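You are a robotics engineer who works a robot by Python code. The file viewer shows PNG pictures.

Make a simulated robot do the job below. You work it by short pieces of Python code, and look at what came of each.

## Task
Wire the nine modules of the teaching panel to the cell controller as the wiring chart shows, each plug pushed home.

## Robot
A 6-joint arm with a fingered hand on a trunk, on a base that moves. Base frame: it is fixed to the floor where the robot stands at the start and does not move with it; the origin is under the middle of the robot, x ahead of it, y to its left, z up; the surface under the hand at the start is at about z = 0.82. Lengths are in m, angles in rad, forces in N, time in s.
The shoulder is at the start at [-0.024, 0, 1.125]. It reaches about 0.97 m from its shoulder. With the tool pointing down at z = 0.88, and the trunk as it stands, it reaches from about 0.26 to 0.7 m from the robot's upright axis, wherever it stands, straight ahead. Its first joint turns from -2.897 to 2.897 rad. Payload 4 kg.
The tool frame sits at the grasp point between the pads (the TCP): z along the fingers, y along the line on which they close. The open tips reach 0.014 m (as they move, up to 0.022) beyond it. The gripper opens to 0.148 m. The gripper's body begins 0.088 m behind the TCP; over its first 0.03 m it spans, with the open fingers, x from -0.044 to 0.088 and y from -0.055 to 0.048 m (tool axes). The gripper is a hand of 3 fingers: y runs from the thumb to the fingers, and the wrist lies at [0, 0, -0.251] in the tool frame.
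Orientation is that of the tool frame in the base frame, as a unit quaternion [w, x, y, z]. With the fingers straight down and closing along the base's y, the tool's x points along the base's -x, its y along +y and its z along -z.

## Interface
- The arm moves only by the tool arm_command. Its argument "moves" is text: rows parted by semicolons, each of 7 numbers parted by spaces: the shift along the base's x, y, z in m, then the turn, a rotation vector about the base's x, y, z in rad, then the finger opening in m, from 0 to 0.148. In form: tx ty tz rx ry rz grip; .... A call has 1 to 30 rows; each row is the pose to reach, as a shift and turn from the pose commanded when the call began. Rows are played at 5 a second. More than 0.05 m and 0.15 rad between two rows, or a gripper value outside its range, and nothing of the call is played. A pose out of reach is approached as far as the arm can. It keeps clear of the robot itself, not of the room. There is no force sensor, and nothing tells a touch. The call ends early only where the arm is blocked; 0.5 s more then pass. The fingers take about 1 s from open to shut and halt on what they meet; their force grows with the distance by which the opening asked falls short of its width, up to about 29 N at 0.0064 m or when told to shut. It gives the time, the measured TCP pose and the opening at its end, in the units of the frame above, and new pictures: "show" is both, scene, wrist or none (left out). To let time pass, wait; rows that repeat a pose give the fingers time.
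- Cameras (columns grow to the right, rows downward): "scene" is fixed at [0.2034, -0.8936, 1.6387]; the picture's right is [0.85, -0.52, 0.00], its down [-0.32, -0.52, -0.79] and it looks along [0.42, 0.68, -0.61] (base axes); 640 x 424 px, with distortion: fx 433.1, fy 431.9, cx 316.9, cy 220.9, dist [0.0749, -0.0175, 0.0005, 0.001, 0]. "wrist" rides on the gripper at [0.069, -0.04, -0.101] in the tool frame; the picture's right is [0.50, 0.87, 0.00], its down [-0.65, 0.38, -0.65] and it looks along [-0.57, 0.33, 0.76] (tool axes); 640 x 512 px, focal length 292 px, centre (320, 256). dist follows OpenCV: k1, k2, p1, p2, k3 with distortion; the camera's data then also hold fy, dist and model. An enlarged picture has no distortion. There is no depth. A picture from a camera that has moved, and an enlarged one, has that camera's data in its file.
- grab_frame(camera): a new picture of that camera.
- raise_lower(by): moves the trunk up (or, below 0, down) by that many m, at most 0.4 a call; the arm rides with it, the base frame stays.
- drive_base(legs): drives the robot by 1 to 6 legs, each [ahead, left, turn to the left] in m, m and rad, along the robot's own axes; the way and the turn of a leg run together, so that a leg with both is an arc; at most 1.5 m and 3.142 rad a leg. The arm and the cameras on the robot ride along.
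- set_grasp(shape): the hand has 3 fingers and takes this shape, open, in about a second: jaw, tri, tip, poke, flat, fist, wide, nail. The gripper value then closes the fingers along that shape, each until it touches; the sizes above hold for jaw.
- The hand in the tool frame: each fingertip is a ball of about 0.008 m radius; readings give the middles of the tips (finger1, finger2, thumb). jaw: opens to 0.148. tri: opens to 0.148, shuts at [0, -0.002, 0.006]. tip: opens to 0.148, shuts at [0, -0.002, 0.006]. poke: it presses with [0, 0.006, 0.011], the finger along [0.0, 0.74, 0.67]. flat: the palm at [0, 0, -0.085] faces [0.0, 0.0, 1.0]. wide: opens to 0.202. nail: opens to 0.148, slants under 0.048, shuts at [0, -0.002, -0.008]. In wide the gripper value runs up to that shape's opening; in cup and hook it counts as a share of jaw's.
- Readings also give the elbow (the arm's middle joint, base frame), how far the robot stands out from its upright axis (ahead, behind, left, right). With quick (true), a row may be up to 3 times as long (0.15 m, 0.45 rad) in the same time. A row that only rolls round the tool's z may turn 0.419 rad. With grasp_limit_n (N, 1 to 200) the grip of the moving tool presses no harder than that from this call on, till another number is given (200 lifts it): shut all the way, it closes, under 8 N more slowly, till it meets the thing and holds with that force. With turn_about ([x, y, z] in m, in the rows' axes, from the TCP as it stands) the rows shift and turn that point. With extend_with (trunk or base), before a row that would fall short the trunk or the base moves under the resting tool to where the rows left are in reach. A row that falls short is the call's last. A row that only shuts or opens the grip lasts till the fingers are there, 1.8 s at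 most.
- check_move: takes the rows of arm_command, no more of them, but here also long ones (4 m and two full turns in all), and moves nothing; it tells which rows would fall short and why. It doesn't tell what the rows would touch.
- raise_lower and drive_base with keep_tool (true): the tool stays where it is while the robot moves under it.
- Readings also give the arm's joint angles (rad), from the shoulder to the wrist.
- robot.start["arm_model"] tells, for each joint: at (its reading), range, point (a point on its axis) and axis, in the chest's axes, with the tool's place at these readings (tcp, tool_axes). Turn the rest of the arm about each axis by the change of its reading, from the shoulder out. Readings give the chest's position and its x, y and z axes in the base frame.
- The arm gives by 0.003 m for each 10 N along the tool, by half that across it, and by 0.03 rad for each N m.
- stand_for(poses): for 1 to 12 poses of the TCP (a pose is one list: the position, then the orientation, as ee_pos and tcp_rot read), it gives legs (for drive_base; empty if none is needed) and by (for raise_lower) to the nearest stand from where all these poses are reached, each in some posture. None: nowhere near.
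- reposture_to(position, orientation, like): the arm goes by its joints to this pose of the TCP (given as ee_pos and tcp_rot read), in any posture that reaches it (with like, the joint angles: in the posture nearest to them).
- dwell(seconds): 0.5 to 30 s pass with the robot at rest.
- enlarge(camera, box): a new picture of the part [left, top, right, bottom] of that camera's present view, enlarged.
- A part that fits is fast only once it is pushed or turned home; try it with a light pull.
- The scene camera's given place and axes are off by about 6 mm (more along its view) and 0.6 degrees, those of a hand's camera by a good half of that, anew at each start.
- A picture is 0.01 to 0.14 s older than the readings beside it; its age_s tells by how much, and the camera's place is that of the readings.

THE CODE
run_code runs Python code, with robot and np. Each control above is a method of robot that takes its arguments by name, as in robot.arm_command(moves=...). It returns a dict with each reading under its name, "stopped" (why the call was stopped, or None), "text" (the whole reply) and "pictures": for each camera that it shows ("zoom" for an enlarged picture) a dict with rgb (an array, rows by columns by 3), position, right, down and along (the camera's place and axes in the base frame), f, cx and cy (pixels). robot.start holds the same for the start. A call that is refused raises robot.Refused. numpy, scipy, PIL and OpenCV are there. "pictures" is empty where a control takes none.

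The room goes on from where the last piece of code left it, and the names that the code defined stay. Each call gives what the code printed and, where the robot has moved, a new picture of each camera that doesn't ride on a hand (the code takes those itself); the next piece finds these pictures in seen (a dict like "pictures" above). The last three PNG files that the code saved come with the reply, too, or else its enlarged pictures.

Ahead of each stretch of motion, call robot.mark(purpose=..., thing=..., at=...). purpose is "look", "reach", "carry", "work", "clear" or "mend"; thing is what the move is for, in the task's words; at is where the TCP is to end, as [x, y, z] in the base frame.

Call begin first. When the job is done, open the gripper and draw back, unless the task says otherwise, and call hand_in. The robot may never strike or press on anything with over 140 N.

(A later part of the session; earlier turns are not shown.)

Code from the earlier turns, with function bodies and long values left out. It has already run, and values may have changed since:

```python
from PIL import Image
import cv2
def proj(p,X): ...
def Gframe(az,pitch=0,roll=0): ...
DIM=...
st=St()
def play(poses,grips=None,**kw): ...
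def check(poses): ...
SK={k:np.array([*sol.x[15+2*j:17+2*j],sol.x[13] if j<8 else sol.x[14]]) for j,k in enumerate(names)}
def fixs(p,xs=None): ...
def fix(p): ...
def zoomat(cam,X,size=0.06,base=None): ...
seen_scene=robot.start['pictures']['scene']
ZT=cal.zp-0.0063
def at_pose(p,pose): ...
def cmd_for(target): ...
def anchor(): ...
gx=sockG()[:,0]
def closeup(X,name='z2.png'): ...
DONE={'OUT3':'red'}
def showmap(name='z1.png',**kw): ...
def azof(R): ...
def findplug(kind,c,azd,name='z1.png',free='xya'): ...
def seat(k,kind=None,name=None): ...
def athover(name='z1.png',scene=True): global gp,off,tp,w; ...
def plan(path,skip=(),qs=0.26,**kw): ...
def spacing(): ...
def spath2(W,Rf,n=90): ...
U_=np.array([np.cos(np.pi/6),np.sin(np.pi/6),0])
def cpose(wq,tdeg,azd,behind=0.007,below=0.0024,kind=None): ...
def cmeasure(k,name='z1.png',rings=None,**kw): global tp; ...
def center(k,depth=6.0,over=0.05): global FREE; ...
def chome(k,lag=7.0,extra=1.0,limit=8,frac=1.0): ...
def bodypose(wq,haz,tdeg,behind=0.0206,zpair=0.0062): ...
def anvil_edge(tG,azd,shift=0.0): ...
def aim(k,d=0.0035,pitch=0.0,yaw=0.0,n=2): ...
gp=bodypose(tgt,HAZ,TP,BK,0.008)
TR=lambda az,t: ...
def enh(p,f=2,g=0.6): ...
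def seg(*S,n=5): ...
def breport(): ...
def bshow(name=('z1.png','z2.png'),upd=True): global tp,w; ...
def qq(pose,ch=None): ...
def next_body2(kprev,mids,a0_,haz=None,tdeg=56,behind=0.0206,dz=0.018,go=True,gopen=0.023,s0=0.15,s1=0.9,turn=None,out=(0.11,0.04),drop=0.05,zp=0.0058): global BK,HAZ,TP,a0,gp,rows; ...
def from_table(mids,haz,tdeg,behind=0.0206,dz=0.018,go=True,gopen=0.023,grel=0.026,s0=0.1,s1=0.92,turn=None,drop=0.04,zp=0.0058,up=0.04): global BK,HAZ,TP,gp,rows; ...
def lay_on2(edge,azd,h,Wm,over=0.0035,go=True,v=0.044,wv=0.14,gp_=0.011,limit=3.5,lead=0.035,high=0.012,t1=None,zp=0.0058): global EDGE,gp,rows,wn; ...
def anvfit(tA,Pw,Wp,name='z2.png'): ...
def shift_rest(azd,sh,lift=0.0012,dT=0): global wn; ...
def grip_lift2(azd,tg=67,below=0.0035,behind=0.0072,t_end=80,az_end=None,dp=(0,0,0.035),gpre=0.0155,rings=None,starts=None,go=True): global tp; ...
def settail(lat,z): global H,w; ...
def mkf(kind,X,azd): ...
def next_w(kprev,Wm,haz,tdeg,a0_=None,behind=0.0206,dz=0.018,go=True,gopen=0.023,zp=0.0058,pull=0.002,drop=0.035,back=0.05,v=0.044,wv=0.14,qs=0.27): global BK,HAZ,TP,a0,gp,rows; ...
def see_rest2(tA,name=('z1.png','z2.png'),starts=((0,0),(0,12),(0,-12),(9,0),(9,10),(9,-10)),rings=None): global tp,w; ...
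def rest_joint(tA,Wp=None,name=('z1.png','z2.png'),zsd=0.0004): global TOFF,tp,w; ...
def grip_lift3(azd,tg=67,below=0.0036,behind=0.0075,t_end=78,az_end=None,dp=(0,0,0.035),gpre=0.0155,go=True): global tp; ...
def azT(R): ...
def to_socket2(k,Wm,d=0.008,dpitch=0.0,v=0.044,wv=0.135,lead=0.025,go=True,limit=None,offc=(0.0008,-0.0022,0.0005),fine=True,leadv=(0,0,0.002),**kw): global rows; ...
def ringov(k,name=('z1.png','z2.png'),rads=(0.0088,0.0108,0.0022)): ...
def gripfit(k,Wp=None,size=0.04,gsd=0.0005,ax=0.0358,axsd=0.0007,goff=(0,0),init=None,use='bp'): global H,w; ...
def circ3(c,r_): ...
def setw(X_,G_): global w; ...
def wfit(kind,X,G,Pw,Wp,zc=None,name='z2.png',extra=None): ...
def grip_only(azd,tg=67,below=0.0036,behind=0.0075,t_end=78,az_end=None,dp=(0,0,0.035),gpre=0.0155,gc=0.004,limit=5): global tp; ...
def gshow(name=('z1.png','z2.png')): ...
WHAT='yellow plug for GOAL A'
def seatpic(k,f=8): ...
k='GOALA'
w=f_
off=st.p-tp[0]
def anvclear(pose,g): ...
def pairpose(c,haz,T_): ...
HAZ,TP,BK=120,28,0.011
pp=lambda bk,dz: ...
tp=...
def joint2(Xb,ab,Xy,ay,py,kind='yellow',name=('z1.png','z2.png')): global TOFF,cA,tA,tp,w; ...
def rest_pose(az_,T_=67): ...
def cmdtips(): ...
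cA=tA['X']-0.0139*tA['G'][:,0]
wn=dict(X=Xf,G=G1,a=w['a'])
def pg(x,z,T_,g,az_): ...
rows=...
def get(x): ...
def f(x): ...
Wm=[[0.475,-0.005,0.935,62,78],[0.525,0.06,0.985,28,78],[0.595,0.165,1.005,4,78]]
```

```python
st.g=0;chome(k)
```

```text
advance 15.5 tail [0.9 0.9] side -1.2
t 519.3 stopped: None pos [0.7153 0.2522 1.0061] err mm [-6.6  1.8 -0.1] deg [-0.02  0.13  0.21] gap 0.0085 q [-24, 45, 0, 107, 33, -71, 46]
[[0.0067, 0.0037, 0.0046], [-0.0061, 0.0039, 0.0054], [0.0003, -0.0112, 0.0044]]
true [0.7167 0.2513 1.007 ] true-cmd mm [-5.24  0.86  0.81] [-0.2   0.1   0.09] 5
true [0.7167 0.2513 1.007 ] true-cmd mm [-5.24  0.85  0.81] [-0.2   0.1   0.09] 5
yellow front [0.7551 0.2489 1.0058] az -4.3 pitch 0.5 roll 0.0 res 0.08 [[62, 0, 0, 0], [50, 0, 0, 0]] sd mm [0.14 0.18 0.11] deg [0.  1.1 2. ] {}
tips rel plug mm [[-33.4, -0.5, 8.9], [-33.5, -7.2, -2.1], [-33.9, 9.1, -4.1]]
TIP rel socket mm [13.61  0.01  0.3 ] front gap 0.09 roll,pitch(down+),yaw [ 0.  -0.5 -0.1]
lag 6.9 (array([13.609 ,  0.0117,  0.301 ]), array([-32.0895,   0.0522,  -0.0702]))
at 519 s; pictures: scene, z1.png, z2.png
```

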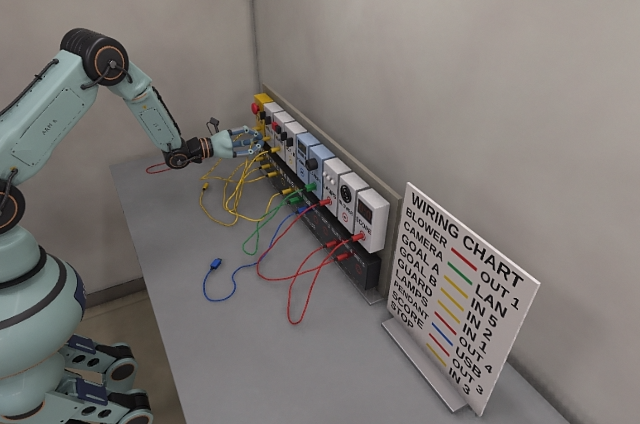

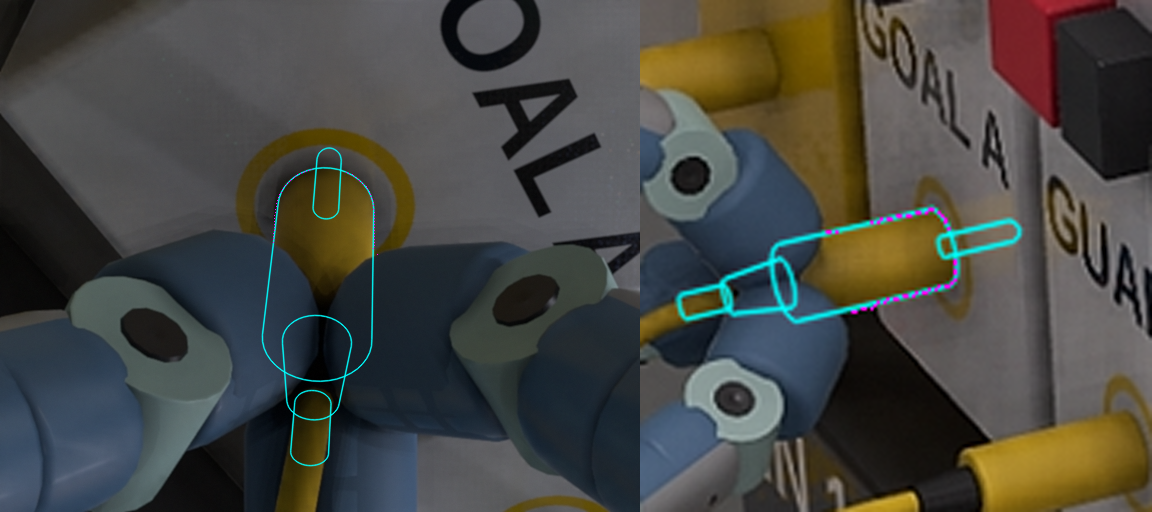

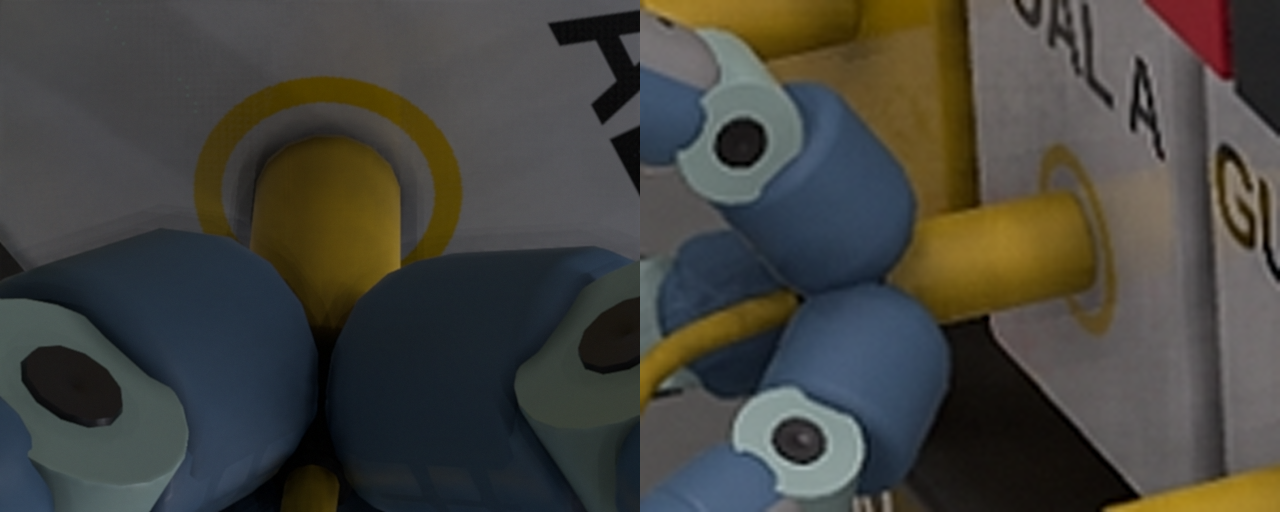

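```python
DONE['GOALA']='yellow'
showmap('z1.png')
tg_=findplug('yellow',[0.555,0.355],48,name='z2.png')
P=fix(zoomat('scene',np.array([0.56,0.24,0.86]),0.42));Image.fromarray(enh(P)).save('z3.png')
```

```text
yellow front [0.5665 0.3701 0.8273] az 52.4 pitch 0.0 roll 0.0 res 0.13 [[65, 0, 5, 0]] sd mm [0.23 0.11 0.01] deg [0.  0.  0.4] {}
at 519 s; pictures: z1.png, z2.png, z3.png
```

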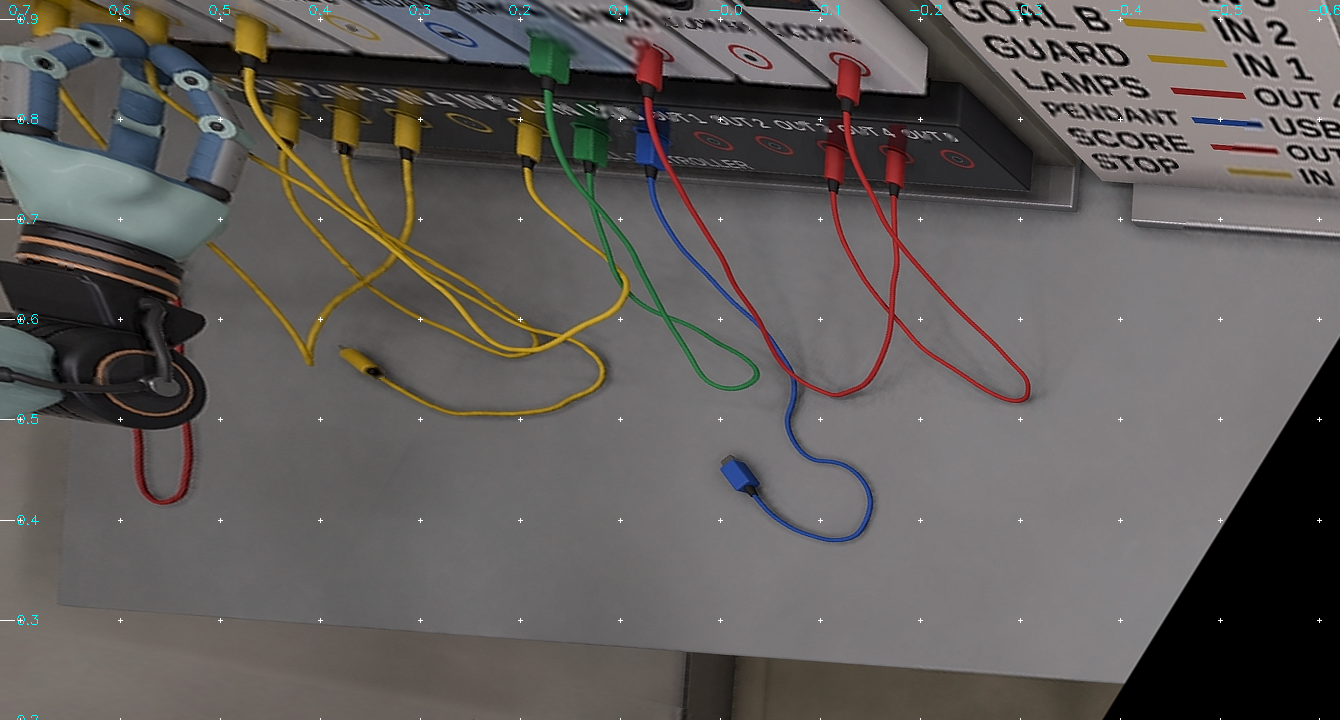

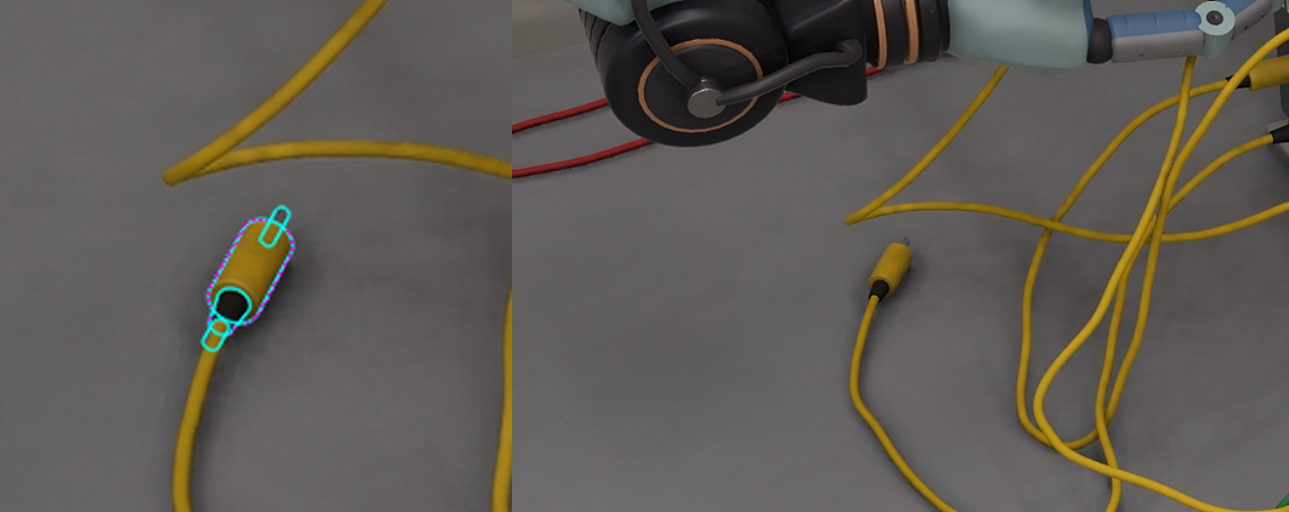

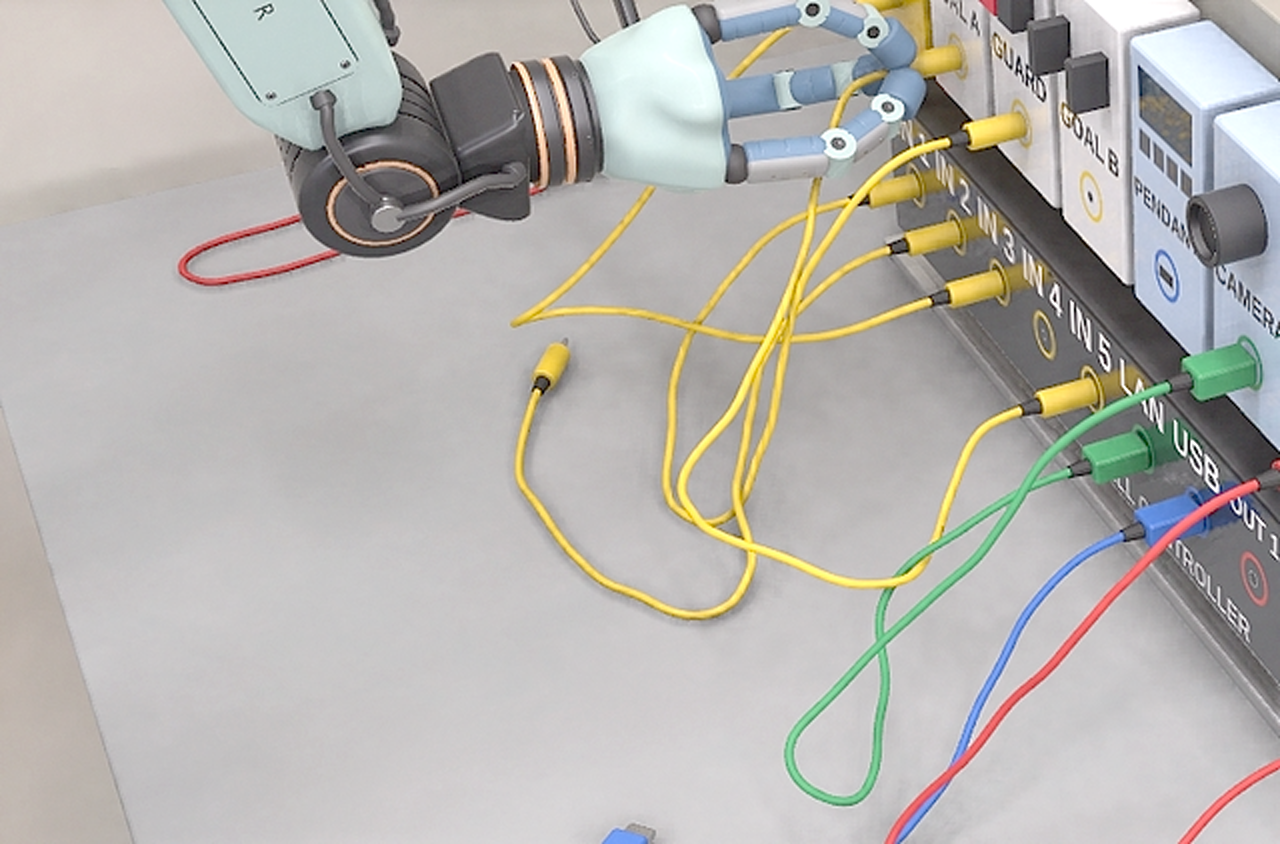

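```python
Y3=tg_;tgt=findplug('blue',cA[:2],36,name='z2.png');WHAT='blue plug, as a rest for the round plugs'
for c_,az_ in(((0.45,0.185),25),((0.46,0.185),25),((0.40,0.10),60),((0.405,0.15),45),((0.443,-0.018),36)):
    for T_ in(28,35,42): print(c_,az_,T_,[x for x in qq(pairpose([c_[0],c_[1],ZT+0.0072],az_,T_)) if x[0][5-1]<0])
tB=dict(X=np.array([0.45,0.185,ZT+0.0065])+0.0139*Gframe(np.radians(25))[:,0],G=Gframe(np.radians(25)),a=np.radians(25),kind='blue')
def rest_pose(tA_,az_,T_=67):
    e=anvil_edge(tA_,az_);G2=Gframe(np.radians(az_));Xf=e+(0.028-0.005)*G2[:,0];Xf[2]=ZT+0.0194;wq=dict(X=Xf,G=G2,a=np.radians(az_));return cpose(wq,T_,az_,below=0.0036,behind=0.0075)
for az_ in(105,115,-65,-78): print(az_,qq(rest_pose(tB,az_)))
Wm=[[0.60,0.215,1.005,2,74],[0.50,0.085,0.955,20,52]]
next_w('GOALA',Wm,36,36,behind=0.015,drop=0.035,gopen=0.032,go=False)
```

```text
blue front [ 0.4549 -0.011   0.8274] az 37.6 pitch -0.0 roll -0.0 res 0.15 [[95, 0, 14, 0]] sd mm [0.12 0.13 0.01] deg [0.  0.  0.3] {}
(0.45, 0.185) 25 28 [([-10, 30, 139, -15, -24, 59], 8)]
(0.45, 0.185) 25 35 [([-9, 32, 143, -14, -37, 57], 4)]
(0.45, 0.185) 25 42 [([-7, 36, 146, -15, -50, 55], 1)]
(0.46, 0.185) 25 28 [([-10, 30, 137, -16, -23, 61], 9)]
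(0.46, 0.185) 25 35 [([-8, 32, 141, -15, -35, 58], 5)]
(0.46, 0.185) 25 42 [([-7, 36, 144, -15, -49, 56], 2)]
(0.4, 0.1) 60 28 [([14, 30, 139, -82, -29, 69], 8)]
(0.4, 0.1) 60 35 [([19, 33, 139, -80, -37, 62], 7)]
(0.4, 0.1) 60 42 [([23, 36, 139, -81, -45, 57], 8)]
(0.405, 0.15) 45 28 [([2, 29, 144, -48, -28, 61], 3)]
(0.405, 0.15) 45 35 [([6, 32, 146, -47, -39, 54], 1)]
(0.405, 0.15) 45 42 [([10, 36, 147, -48, -50, 50], 0)]
(0.443, -0.018) 36 28 [([27, 32, 132, -81, -28, 81], 15)]
(0.443, -0.018) 36 35 [([31, 34, 133, -76, -37, 71], 13)]
(0.443, -0.018) 36 42 [([35, 38, 134, -74, -45, 65], 13)]
supported length 16.6 mm
105 [([16, 56, 97, 55, 79, -104], 35), ([16, 56, 97, -125, -79, 76], 35)]
supported length 16.4 mm
115 [([13, 59, 89, 48, 84, -102], 30), ([13, 59, 89, -132, -84, 78], 30)]
supported length 16.4 mm
-65 [([-45, 56, 107, -67, 76, -130], 38), ([-45, 56, 107, 113, -76, 50], 38)]
supported length 16.8 mm
-78 [([-42, 58, 96, -57, 82, -135], 33), ([-42, 58, 96, 123, -82, 45], 33)]
q start [-24, 45, 0, 108, 33, -71, 46] end [32, 33, 0, 134, -79, -38, 74] min|q6| 37 limit margin 1 ikerr 0.0000
clear {'panel': (0.019, 'tips', 0.0), 'board': (0.059, 'tips', 0.0), 'knobs': (0.031, 'knuckle', 0.0), 'plugs': (0.035, 'knuckle', 0.0)}
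14 rows
every row is in reach
[[0.693, 0.256, 1.01, -6], [0.653, 0.254, 1.015, -6], [0.622, 0.236, 1.011, -2], [0.596, 0.211, 1.004, 2], [0.57, 0.183, 0.993, 6], [0.545, 0.153, 0.98, 11], [0.523, 0.123, 0.968, 15], [0.504, 0.093, 0.957, 19], [0.488, 0.063, 0.948, 22], [0.474, 0.037, 0.939, 26], [0.459, 0.009, 0.926, 31], [0.447, -0.016, 0.897, 35], [0.445, -0.019, 0.865, 35], [0.446, -0.018, 0.853, 36]]
at 519 s; pictures: scene, z2.png
```

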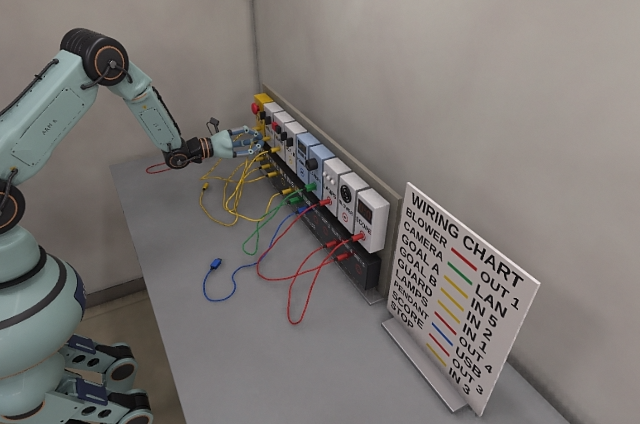

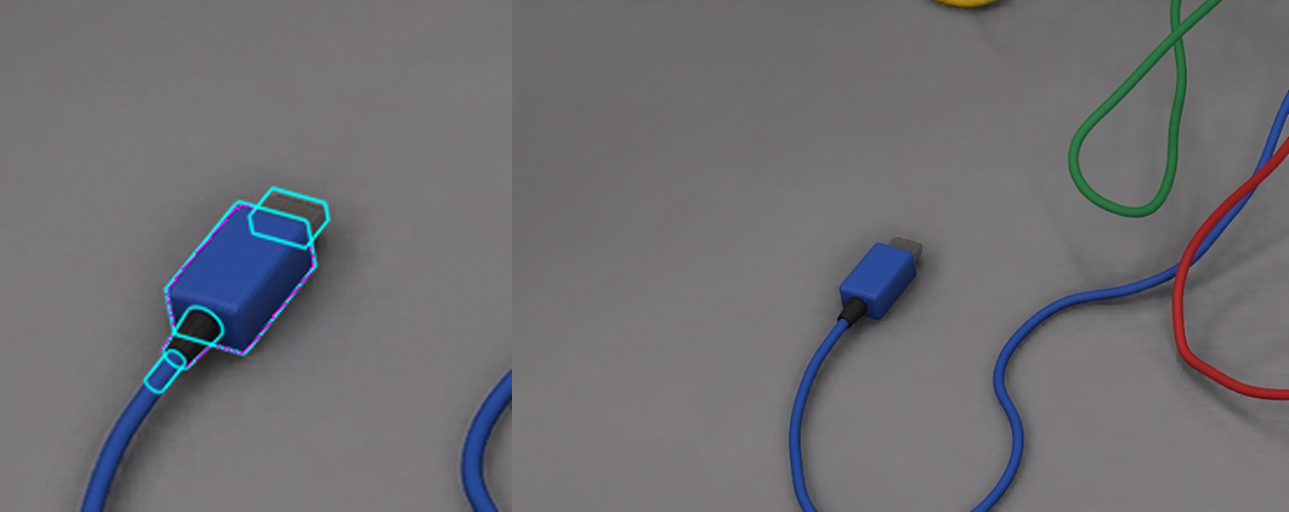

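```python
Wm=[[0.60,0.215,1.005,2,73],[0.50,0.085,0.955,20,48]]
if next_w('GOALA',Wm,37,33,behind=0.0145,drop=0.035,gopen=0.032):
    athover('z1.png');seat('GOALA',name='z2.png')
```

```text
q start [-24, 45, 0, 108, 33, -71, 46] end [31, 31, 0, 133, -82, -34, 78] min|q6| 34 limit margin 3 ikerr 0.0000
clear {'panel': (0.019, 'tips', 0.0), 'board': (0.059, 'tips', 0.0), 'knobs': (0.031, 'knuckle', 0.0), 'plugs': (0.035, 'knuckle', 0.0)}
14 rows
every row is in reach
t 520.8 stopped: None pos [0.7142 0.2528 1.0065] err mm [1.5 0.  0.3] deg [0.01 0.2  0.19] gap 0.0057 q [-24, 45, 0, 108, 33, -71, 46]
t 525.0 stopped: None pos [ 0.4453 -0.0168  0.8532] err mm [-1.   0.9  0.8] deg [-0.15  0.25  0.22] gap 0.0327 q [30, 31, 0, 133, -83, -34, 78]
blue front [ 0.4536 -0.0103  0.8274] az 37.7 pitch 0.0 roll -0.0 res 0.05 [[107, 0, 50, 0]] sd mm [0.11 0.09 0.01] deg [0.  0.  0.2] {}
blue front [ 0.4552 -0.0113  0.8274] az 36.9 pitch 0.0 roll -0.0 res 0.07 [[36, 0, 14, 0]] sd mm [0.13 0.34 0.01] deg [0.  0.  0.7] {}
blue front [ 0.4548 -0.0112  0.8274] az 37.6 pitch 0.0 roll -0.0 res 0.04 [[111, 0, 50, 0]] sd mm [0.1  0.08 0.01] deg [0.  0.  0.2] {}
true-cmd [-0.  -0.3  0.9]
tips rel plug mm [[12.7, 0.3, 34.0], [-18.1, -20.6, 14.0], [-17.6, 19.9, 14.4]]
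GOALA front gap mm 0.15 [72, 0, 19, 0]
at 525 s; pictures: scene, z1.png, z2.png
```

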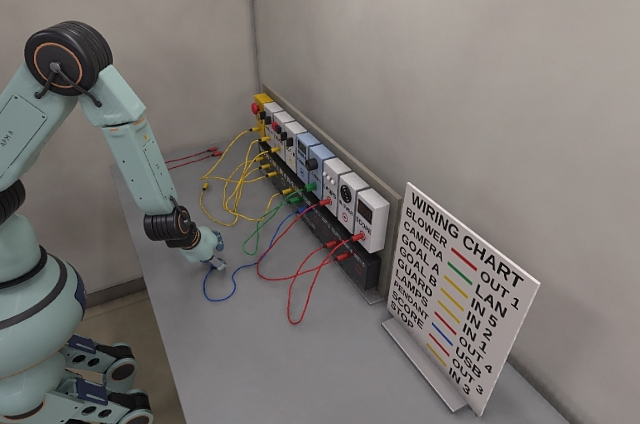

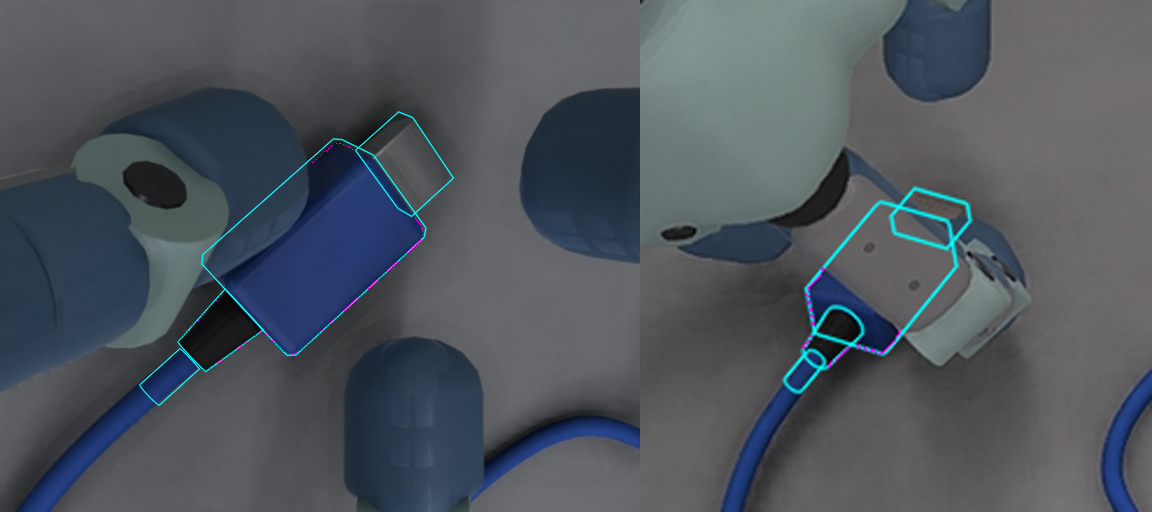

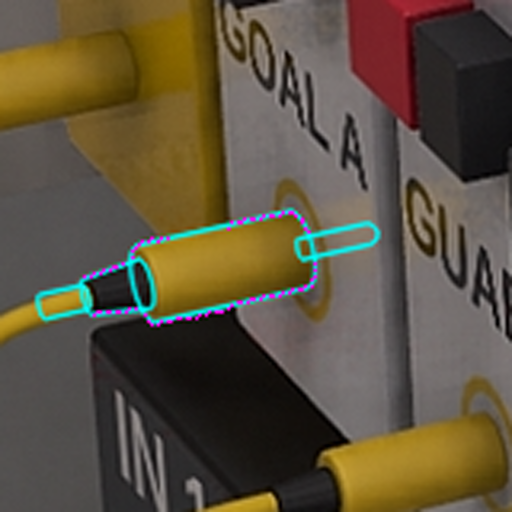

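```python
anchor();u_=np.array([0,0,1.]);T0=33
def pp(c,az_,T_,z,r=0.0187):
    R=TR(np.radians(az_),np.radians(T_));return np.r_[c[:2],ZT+z]-R@(-r/2*U_+[0,0,0.005]),R
c0=w['X']-0.015*w['G'][:,0];p0=cmd_for(pp(c0,37.5,T0,0.0088));dcm=p0[0]-pp(c0,37.5,T0,0.0088)[0]
W=[(c0,37.5,T0,0.015),((0.425,0.045),48,31,0.018),((0.412,0.115),50,30,0.018),((0.428,0.163),34,30,0.016),((0.458,0.184),24,31,0.012)]
W=[list(pp(np.array(c),a,t,z)[0]+dcm)+[a,t] for c,a,t,z in W];path=spath2(W,TR);rows1=[path[0]]+plan(path,v=0.04,w=0.13)
p1=(rows1[-1][0]-0.0032*u_,rows1[-1][1]);rows1+=[p1]
G3=Gframe(Y3['a']);hv=pp(Y3['X']-0.068*G3[:,0],52,40,0.019,0.0197)
W2=[list(p1[0]+0.002*u_)+[24,31],list(p1[0]+0.024*u_)+[26,32],[0.485,0.25,0.868,40,36],list(hv[0]+dcm)+[52,40]];rows2=plan(spath2(W2,TR),v=0.04,w=0.13)
c_=check([p0]+rows1+rows2).split('\n')[0];print(c_,[np.round(p_,3).tolist() for p_,_ in rows1+rows2])
if 'every row' in c_:
    robot.mark(purpose='reach',thing=WHAT,at=[float(x) for x in p0[0]])
    play([(p0[0]+0.004*u_,p0[1]),p0,p0,p0,p0],[0.032,0.028,0.013,0.013,0.013],grasp_limit_n=5);print(st.r['fingertips'],'spacing %.1f'%spacing())
    if 27<spacing()<36:
        robot.mark(purpose='carry',thing=WHAT,at=[float(x) for x in p1[0]])
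        play(rows1,[0.013]*len(rows1));print(st.r['fingertips'],'spacing %.1f'%spacing())
        k='GOALB';WHAT='yellow plug for GOAL B'
        robot.mark(purpose='reach',thing=WHAT,at=[float(x) for x in bodypose(Y3,52,42,0.0198)[0]])
        play([p1,p1]+rows2,[0.028]*3+[0.028]+[0.023]*(len(rows2)-2))
        tgt=Y3;athover('z1.png');showmap('z2.png')
        Pw=at_pose(zoomat('wrist',Y3['X'],0.2),tp);Image.fromarray(enh(Pw)).save('z3.png')
```

```text
q start [31, 33, 0, 133, -81, -35, 76] end [-9, 30, 0, 140, -14, -28, 59] min|q6| 28 limit margin 3 ikerr 0.0000
clear {}
9 rows
q start [-9, 30, 0, 140, -14, -28, 59] end [-15, 37, 0, 122, -49, -28, 74] min|q6| 26 limit margin 6 ikerr 0.0000
clear {}
7 rows
every row is in reach [[0.447, -0.017, 0.844], [0.443, -0.001, 0.845], [0.432, 0.036, 0.847], [0.422, 0.073, 0.847], [0.416, 0.111, 0.847], [0.418, 0.14, 0.847], [0.425, 0.156, 0.846], [0.438, 0.171, 0.844], [0.456, 0.183, 0.842], [0.463, 0.186, 0.841], [0.463, 0.186, 0.838], [0.463, 0.186, 0.857], [0.468, 0.204, 0.874], [0.478, 0.232, 0.872], [0.491, 0.262, 0.865], [0.507, 0.291, 0.858], [0.522, 0.312, 0.851], [0.528, 0.32, 0.849]]
t 526.9 stopped: None pos [ 0.4458 -0.0161  0.838 ] err mm [-1.2  0.8 -0. ] deg [0.43 0.4  0.29] gap 0.0215 q [30, 34, 0, 132, -80, -35, 75]
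[[0.0103, 0.0069, 0.0026], [-0.013, 0.0101, 0.0055], [0.0009, -0.0164, 0.005]] spacing 29.9
t 529.5 stopped: None pos [0.4625 0.187  0.8393] err mm [-0.5  0.5  1.5] deg [-0.02  0.12  0.31] gap 0.0198 q [-9, 30, 0, 139, -14, -28, 59]
[[0.0122, 0.0065, 0.0035], [-0.0147, 0.0081, 0.0062], [0.0006, -0.0169, 0.0052]] spacing 29.3
t 532.8 stopped: None pos [0.5275 0.3188 0.8509] err mm [-0.2 -1.1  1.8] deg [-0.11  0.33  0.22] gap 0.0225 q [-15, 37, 0, 121, -51, -28, 76]
yellow front [0.5636 0.3706 0.8273] az 52.0 pitch -0.0 roll 0.0 res 0.04 [[172, 0, 37, 0]] sd mm [0.15 0.06 0.01] deg [0.  0.  0.2] {}
yellow front [0.5666 0.3699 0.8273] az 52.2 pitch -0.0 roll 0.0 res 0.04 [[25, 0, 0, 0]] sd mm [0.24 0.19 0.01] deg [0.  0.  1.2] {}
yellow front [0.566  0.3702 0.8273] az 52.0 pitch -0.0 roll 0.0 res 0.05 [[172, 0, 37, 0]] sd mm [0.09 0.07 0.01] deg [0.  0.  0.2] {}
true-cmd [ 1.8 -1.   2.2]
tips rel plug mm [[-44.7, -2.2, 32.0], [-66.2, -20.2, 13.1], [-68.0, 15.2, 12.4]]
at 533 s; pictures: scene, z1.png, z2.png, z3.png
```

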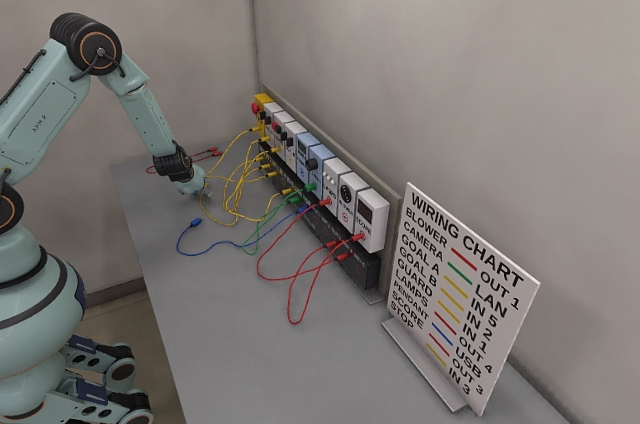

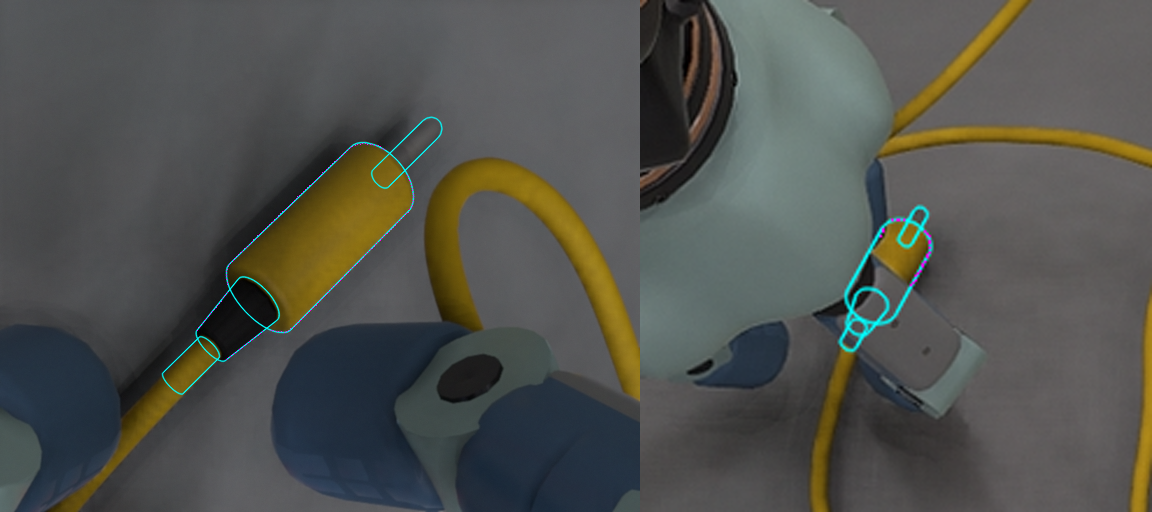

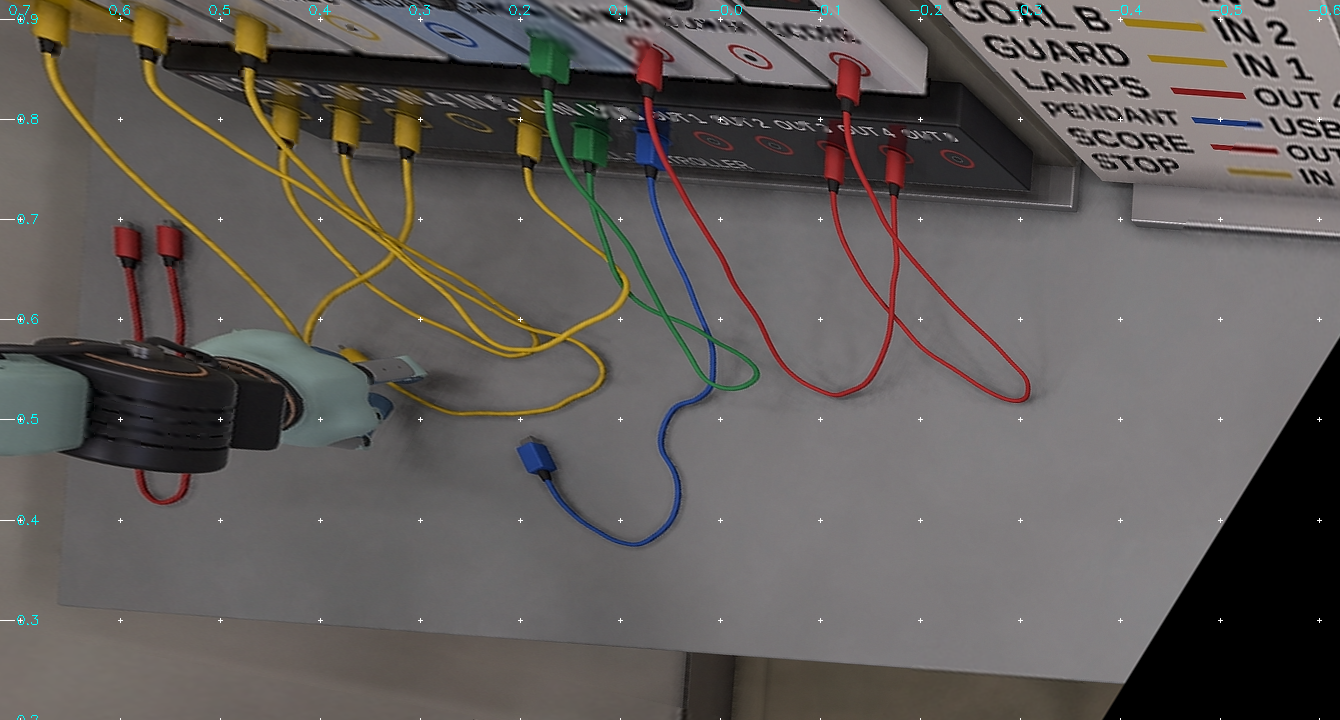

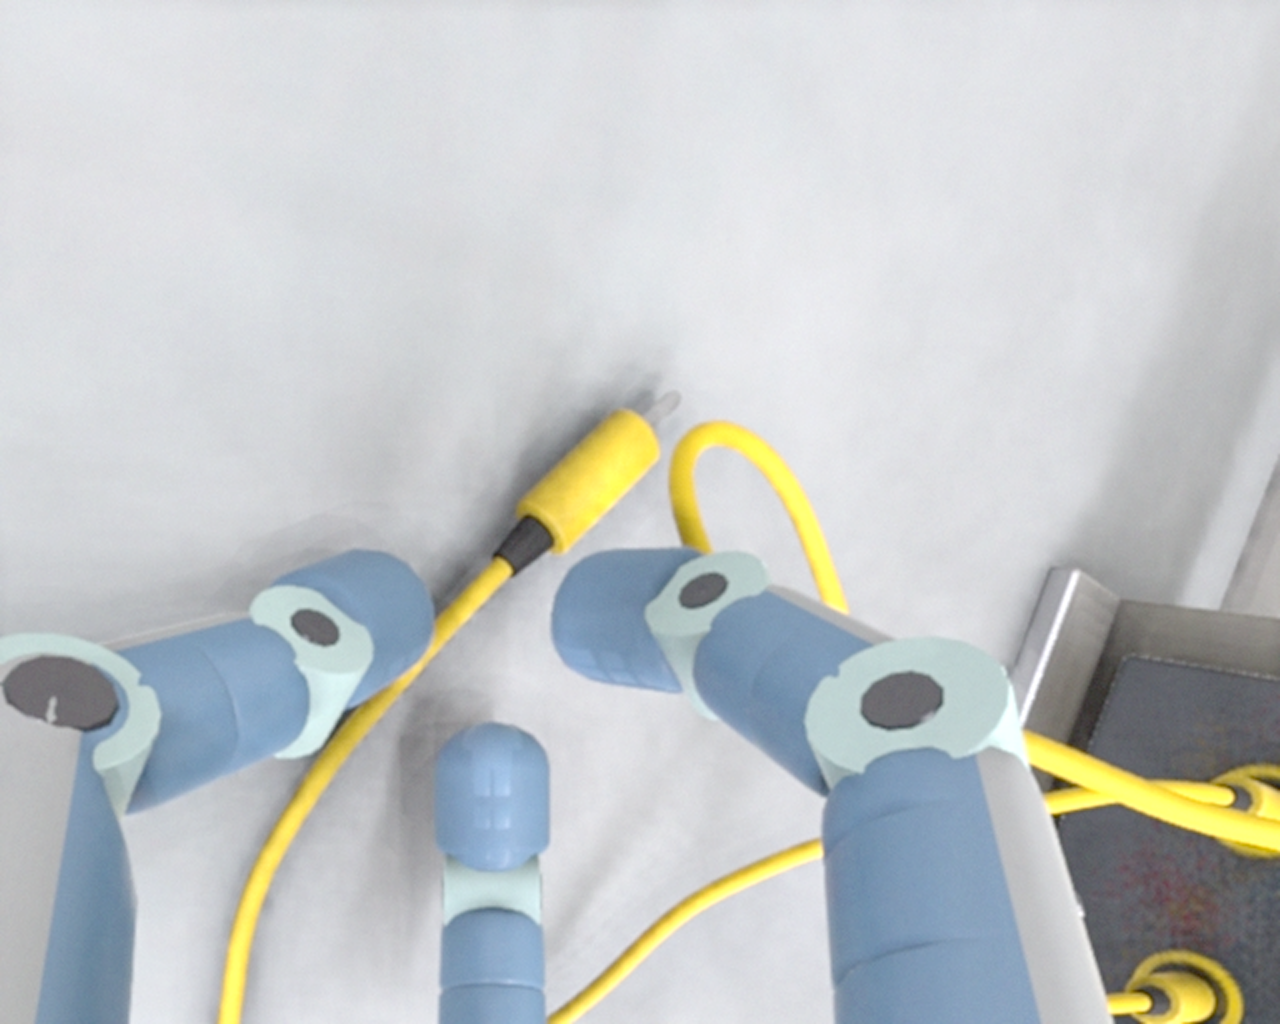

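```python
wY=dict(w)
Cs=fixs(seen_scene)['position'];im=enh(Pw)
for pt,col in(((0.556,0.411),(255,0,0)),((0.60,0.402),(0,0,255)),((0.635,0.36),(0,160,0)),((0.62,0.455),(255,0,255))):
    Q=np.array([pt[0],pt[1],ZT+0.002])
    for h in(0.01,0.02,0.03,0.04,0.05,0.06,0.08):
        q=Q+(Cs-Q)*h/(Cs[2]-Q[2]);uv=(proj(Pw,q)*2).astype(int);cv2.circle(im,tuple(uv),3,col,-1);cv2.putText(im,'%d'%(h*1000),tuple(uv+[5,0]),0,0.45,col,1)
        if col==(255,0,0): print(h,np.round(q,3),np.round((q-w['X'])@w['G']*1000))
Image.fromarray(im).save('z1.png')
tA=findplug('blue',[0.462,0.184],24,name='z2.png');cA=tA['X']-0.0139*tA['G'][:,0];print(cA)
```

```text
0.01 [0.552 0.395 0.833] [11. 26.  6.]
0.02 [0.548 0.379 0.843] [-4. 20. 16.]
0.03 [0.543 0.363 0.853] [-19.  14.  26.]
0.04 [0.539 0.348 0.863] [-34.   7.  36.]
0.05 [0.535 0.332 0.873] [-49.   1.  46.]
0.06 [0.531 0.316 0.883] [-65.  -6.  56.]
0.08 [0.522 0.284 0.903] [-95. -19.  76.]
blue front [0.4739 0.1902 0.8274] az 26.9 pitch -0.0 roll -0.0 res 0.20 [[86, 0, 14, 0]] sd mm [0.13 0.15 0.01] deg [0.  0.  0.4] {}
[0.4615 0.1839 0.8274]
at 533 s; pictures: z1.png, z2.png
```

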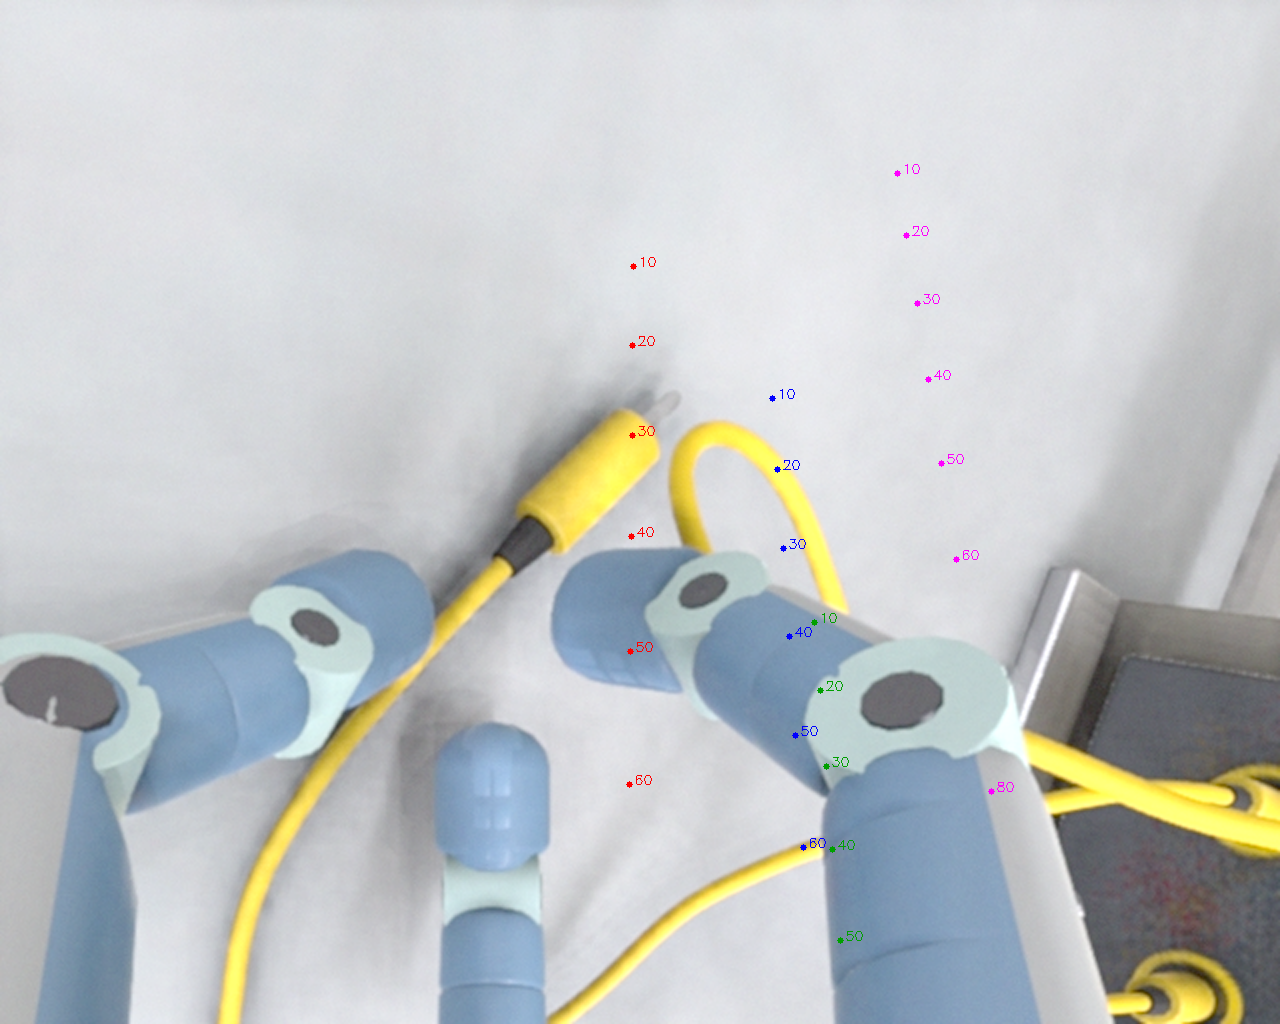

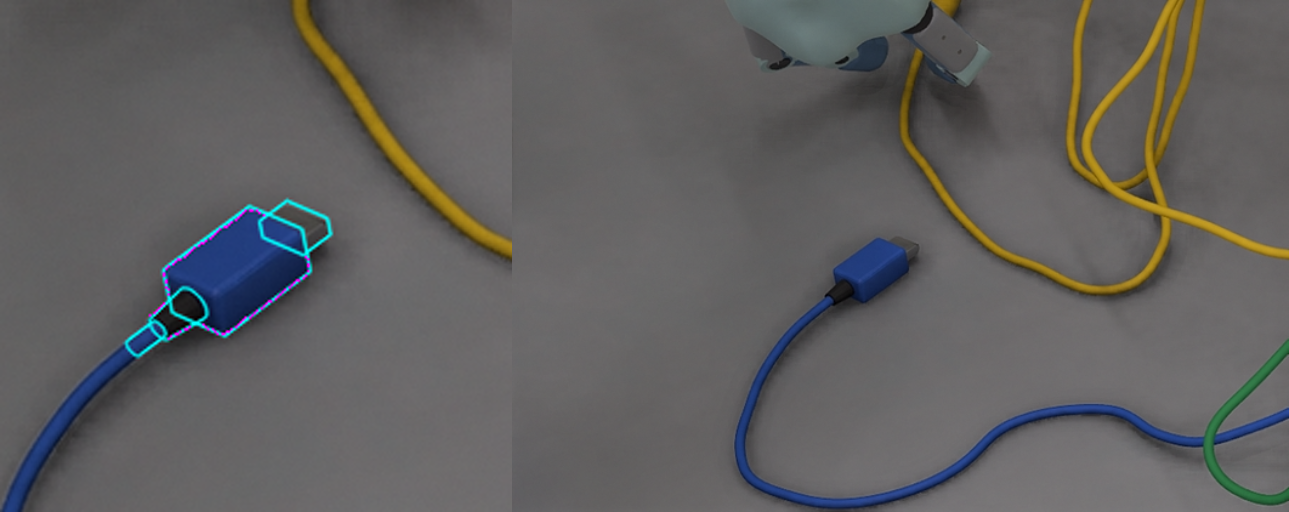

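```python
def lay_on3(edge,azd,h,Wm,pre,over=0.0035,go=True,v=0.044,wv=0.14,gp_=0.011,limit=3.5,lead=0.035,high=0.012,t1=None,zp=0.0058,dz1=0.0):
    """as lay_on2; pre: (back, up) offsets of the rows that lead to the pinch"""
    global rows,wn,gp,EDGE
    kind=tgt['kind'];L=DIM[kind]['L'];rad=DIM[kind].get('r') or DIM[kind]['h']/2;t1=t1 or TP
    p0,R0=bodypose(w,HAZ,TP,BK,zp);p0=p0+off;G1=Gframe(np.radians(azd));Xf=np.array(edge)+(L-over)*G1[:,0];Xf[2]=ZT+h+rad;wn=dict(X=Xf,G=G1,a=np.radians(azd));EDGE=np.array(edge)
    p1,R1=bodypose(wn,azd,t1,BK,0.0075+h+dz1)
    a=(p0+[0,0,0.007],R0);b=p1-0.005*G1[:,0]+[0,0,0.005]
    W=[list(a[0])+[HAZ,TP]]+[list(x) for x in Wm]+[list(b-lead*G1[:,0]+[0,0,high])+[azd,t1],list(b)+[azd,t1]]
    rows=[a]+plan(spath2(W,TR),v=v,w=wv)+[(p1,R1)];d0=Gframe(w['a'])[:,0];P=[(p0-b_*d0+[0,0,z_],R0) for b_,z_ in pre]
    c_=check(P+[(p0,R0)]+rows).split('\n')[0];print(c_,p0,p1)
    if not go or 'every row' not in c_: print([np.round(p_,3).tolist()+[int(np.degrees(azof(R_)))] for p_,R_ in rows]);return
    g0=st.g;robot.mark(purpose='reach',thing=WHAT,at=[float(x) for x in p0])
    play(P+[(p0,R0)]*4,[g0]*len(P)+[g0-0.003]+[gp_]*3,grasp_limit_n=limit);print(st.r['fingertips'],'spacing %.1f'%spacing())
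    if not(23<spacing()<33): print('PINCH DOUBTFUL');return
    robot.mark(purpose='carry',thing=WHAT+': rest it with its tail free to regrip',at=[float(x) for x in p1])
    play(rows,[gp_]*len(rows));print(st.r['fingertips'],'spacing %.1f'%spacing());return True
w=wY;HAZ,TP,BK=53,43,0.0198;print(off)
Wm=[[0.52,0.335,0.85,80,44],[0.49,0.27,0.86,102,46],[0.48,0.20,0.865,110,48]]
pre=[(0.038,0.005),(0.018,0.004),(0.004,0.003),(0.0,0.0015)]
lay_on3(anvil_edge(tA,111),111,0.013,Wm,pre,over=0.0045,t1=48,zp=0.0046,dz1=-0.001,lead=0.03,high=0.008,go=False)
```

```text
[-0.0018  0.001   0.    ]
supported length 16.4 mm
q start [-18, 41, 0, 115, -48, -29, 75] end [9, 46, 0, 102, -133, -64, 83] min|q6| 29 limit margin 28 ikerr 0.0000
clear {'table': (0.052, 'palm', 0.0)}
12 rows
every row is in reach [0.5533 0.3574 0.8337] [0.4626 0.181  0.8487]
[[0.553, 0.357, 0.841, 53], [0.549, 0.355, 0.842, 56], [0.541, 0.351, 0.844, 63], [0.532, 0.345, 0.847, 71], [0.522, 0.337, 0.849, 78], [0.512, 0.324, 0.853, 85], [0.502, 0.305, 0.856, 93], [0.492, 0.278, 0.859, 100], [0.483, 0.24, 0.863, 107], [0.48, 0.2, 0.865, 110], [0.478, 0.159, 0.864, 110], [0.468, 0.165, 0.856, 111], [0.464, 0.176, 0.854, 111], [0.463, 0.181, 0.849, 111]]
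at 533 s; pictures: scene
```

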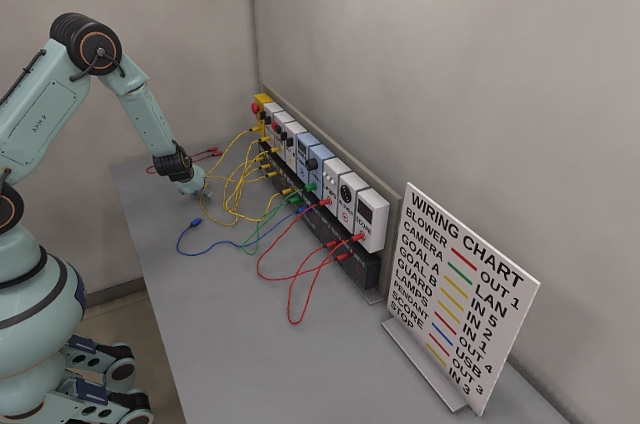

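```python
if lay_on3(anvil_edge(tA,111),111,0.013,Wm,pre,over=0.0045,t1=48,zp=0.0046,dz1=-0.001,lead=0.03,high=0.008):
    TOFF=np.array([0.001,-0.0005,0.0006]);see_rest2(tA)
```

```text
supported length 16.4 mm
q start [-18, 41, 0, 115, -48, -29, 75] end [9, 46, 0, 102, -133, -64, 83] min|q6| 29 limit margin 28 ikerr 0.0000
clear {'table': (0.052, 'palm', 0.0)}
12 rows
every row is in reach [0.5533 0.3574 0.8337] [0.4626 0.181  0.8487]
t 534.8 stopped: None pos [0.5534 0.3569 0.8378] err mm [ 0.1 -0.5  4.1] deg [0.28 0.1  0.21] gap 0.0221 q [-18, 42, 0, 115, -48, -30, 75]
[[0.013, 0.0072, 0.0039], [-0.0128, 0.0077, 0.0045], [0.0004, -0.0142, 0.0033]] spacing 25.6
t 538.1 stopped: None pos [0.4616 0.1786 0.8506] err mm [-1.  -2.4  1.9] deg [-0.29  0.27  0.19] gap 0.0188 q [8, 46, 0, 102, -133, -63, 84]
[[0.0113, 0.0075, 0.0037], [-0.012, 0.0087, 0.0048], [-0.0001, -0.0139, 0.0038]] spacing 25.6
scores [111, 110, 108, 108, 107, 106] front [0.4561 0.1997 0.8393] az 112.3 pitch -0.8 true-cmd [ 0.8 -1.9  1.9]
tips rel plug mm [[-10.2, 0.2, 18.7], [-22.6, -12.4, 3.4], [-23.5, 13.2, 3.1]]
front/shoulder rel anvil centre [array([ 2.3, 16.6, 12. ]), array([  0.1, -11.3,  12.4])]
at 538 s; pictures: scene, z1.png, z2.png
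```

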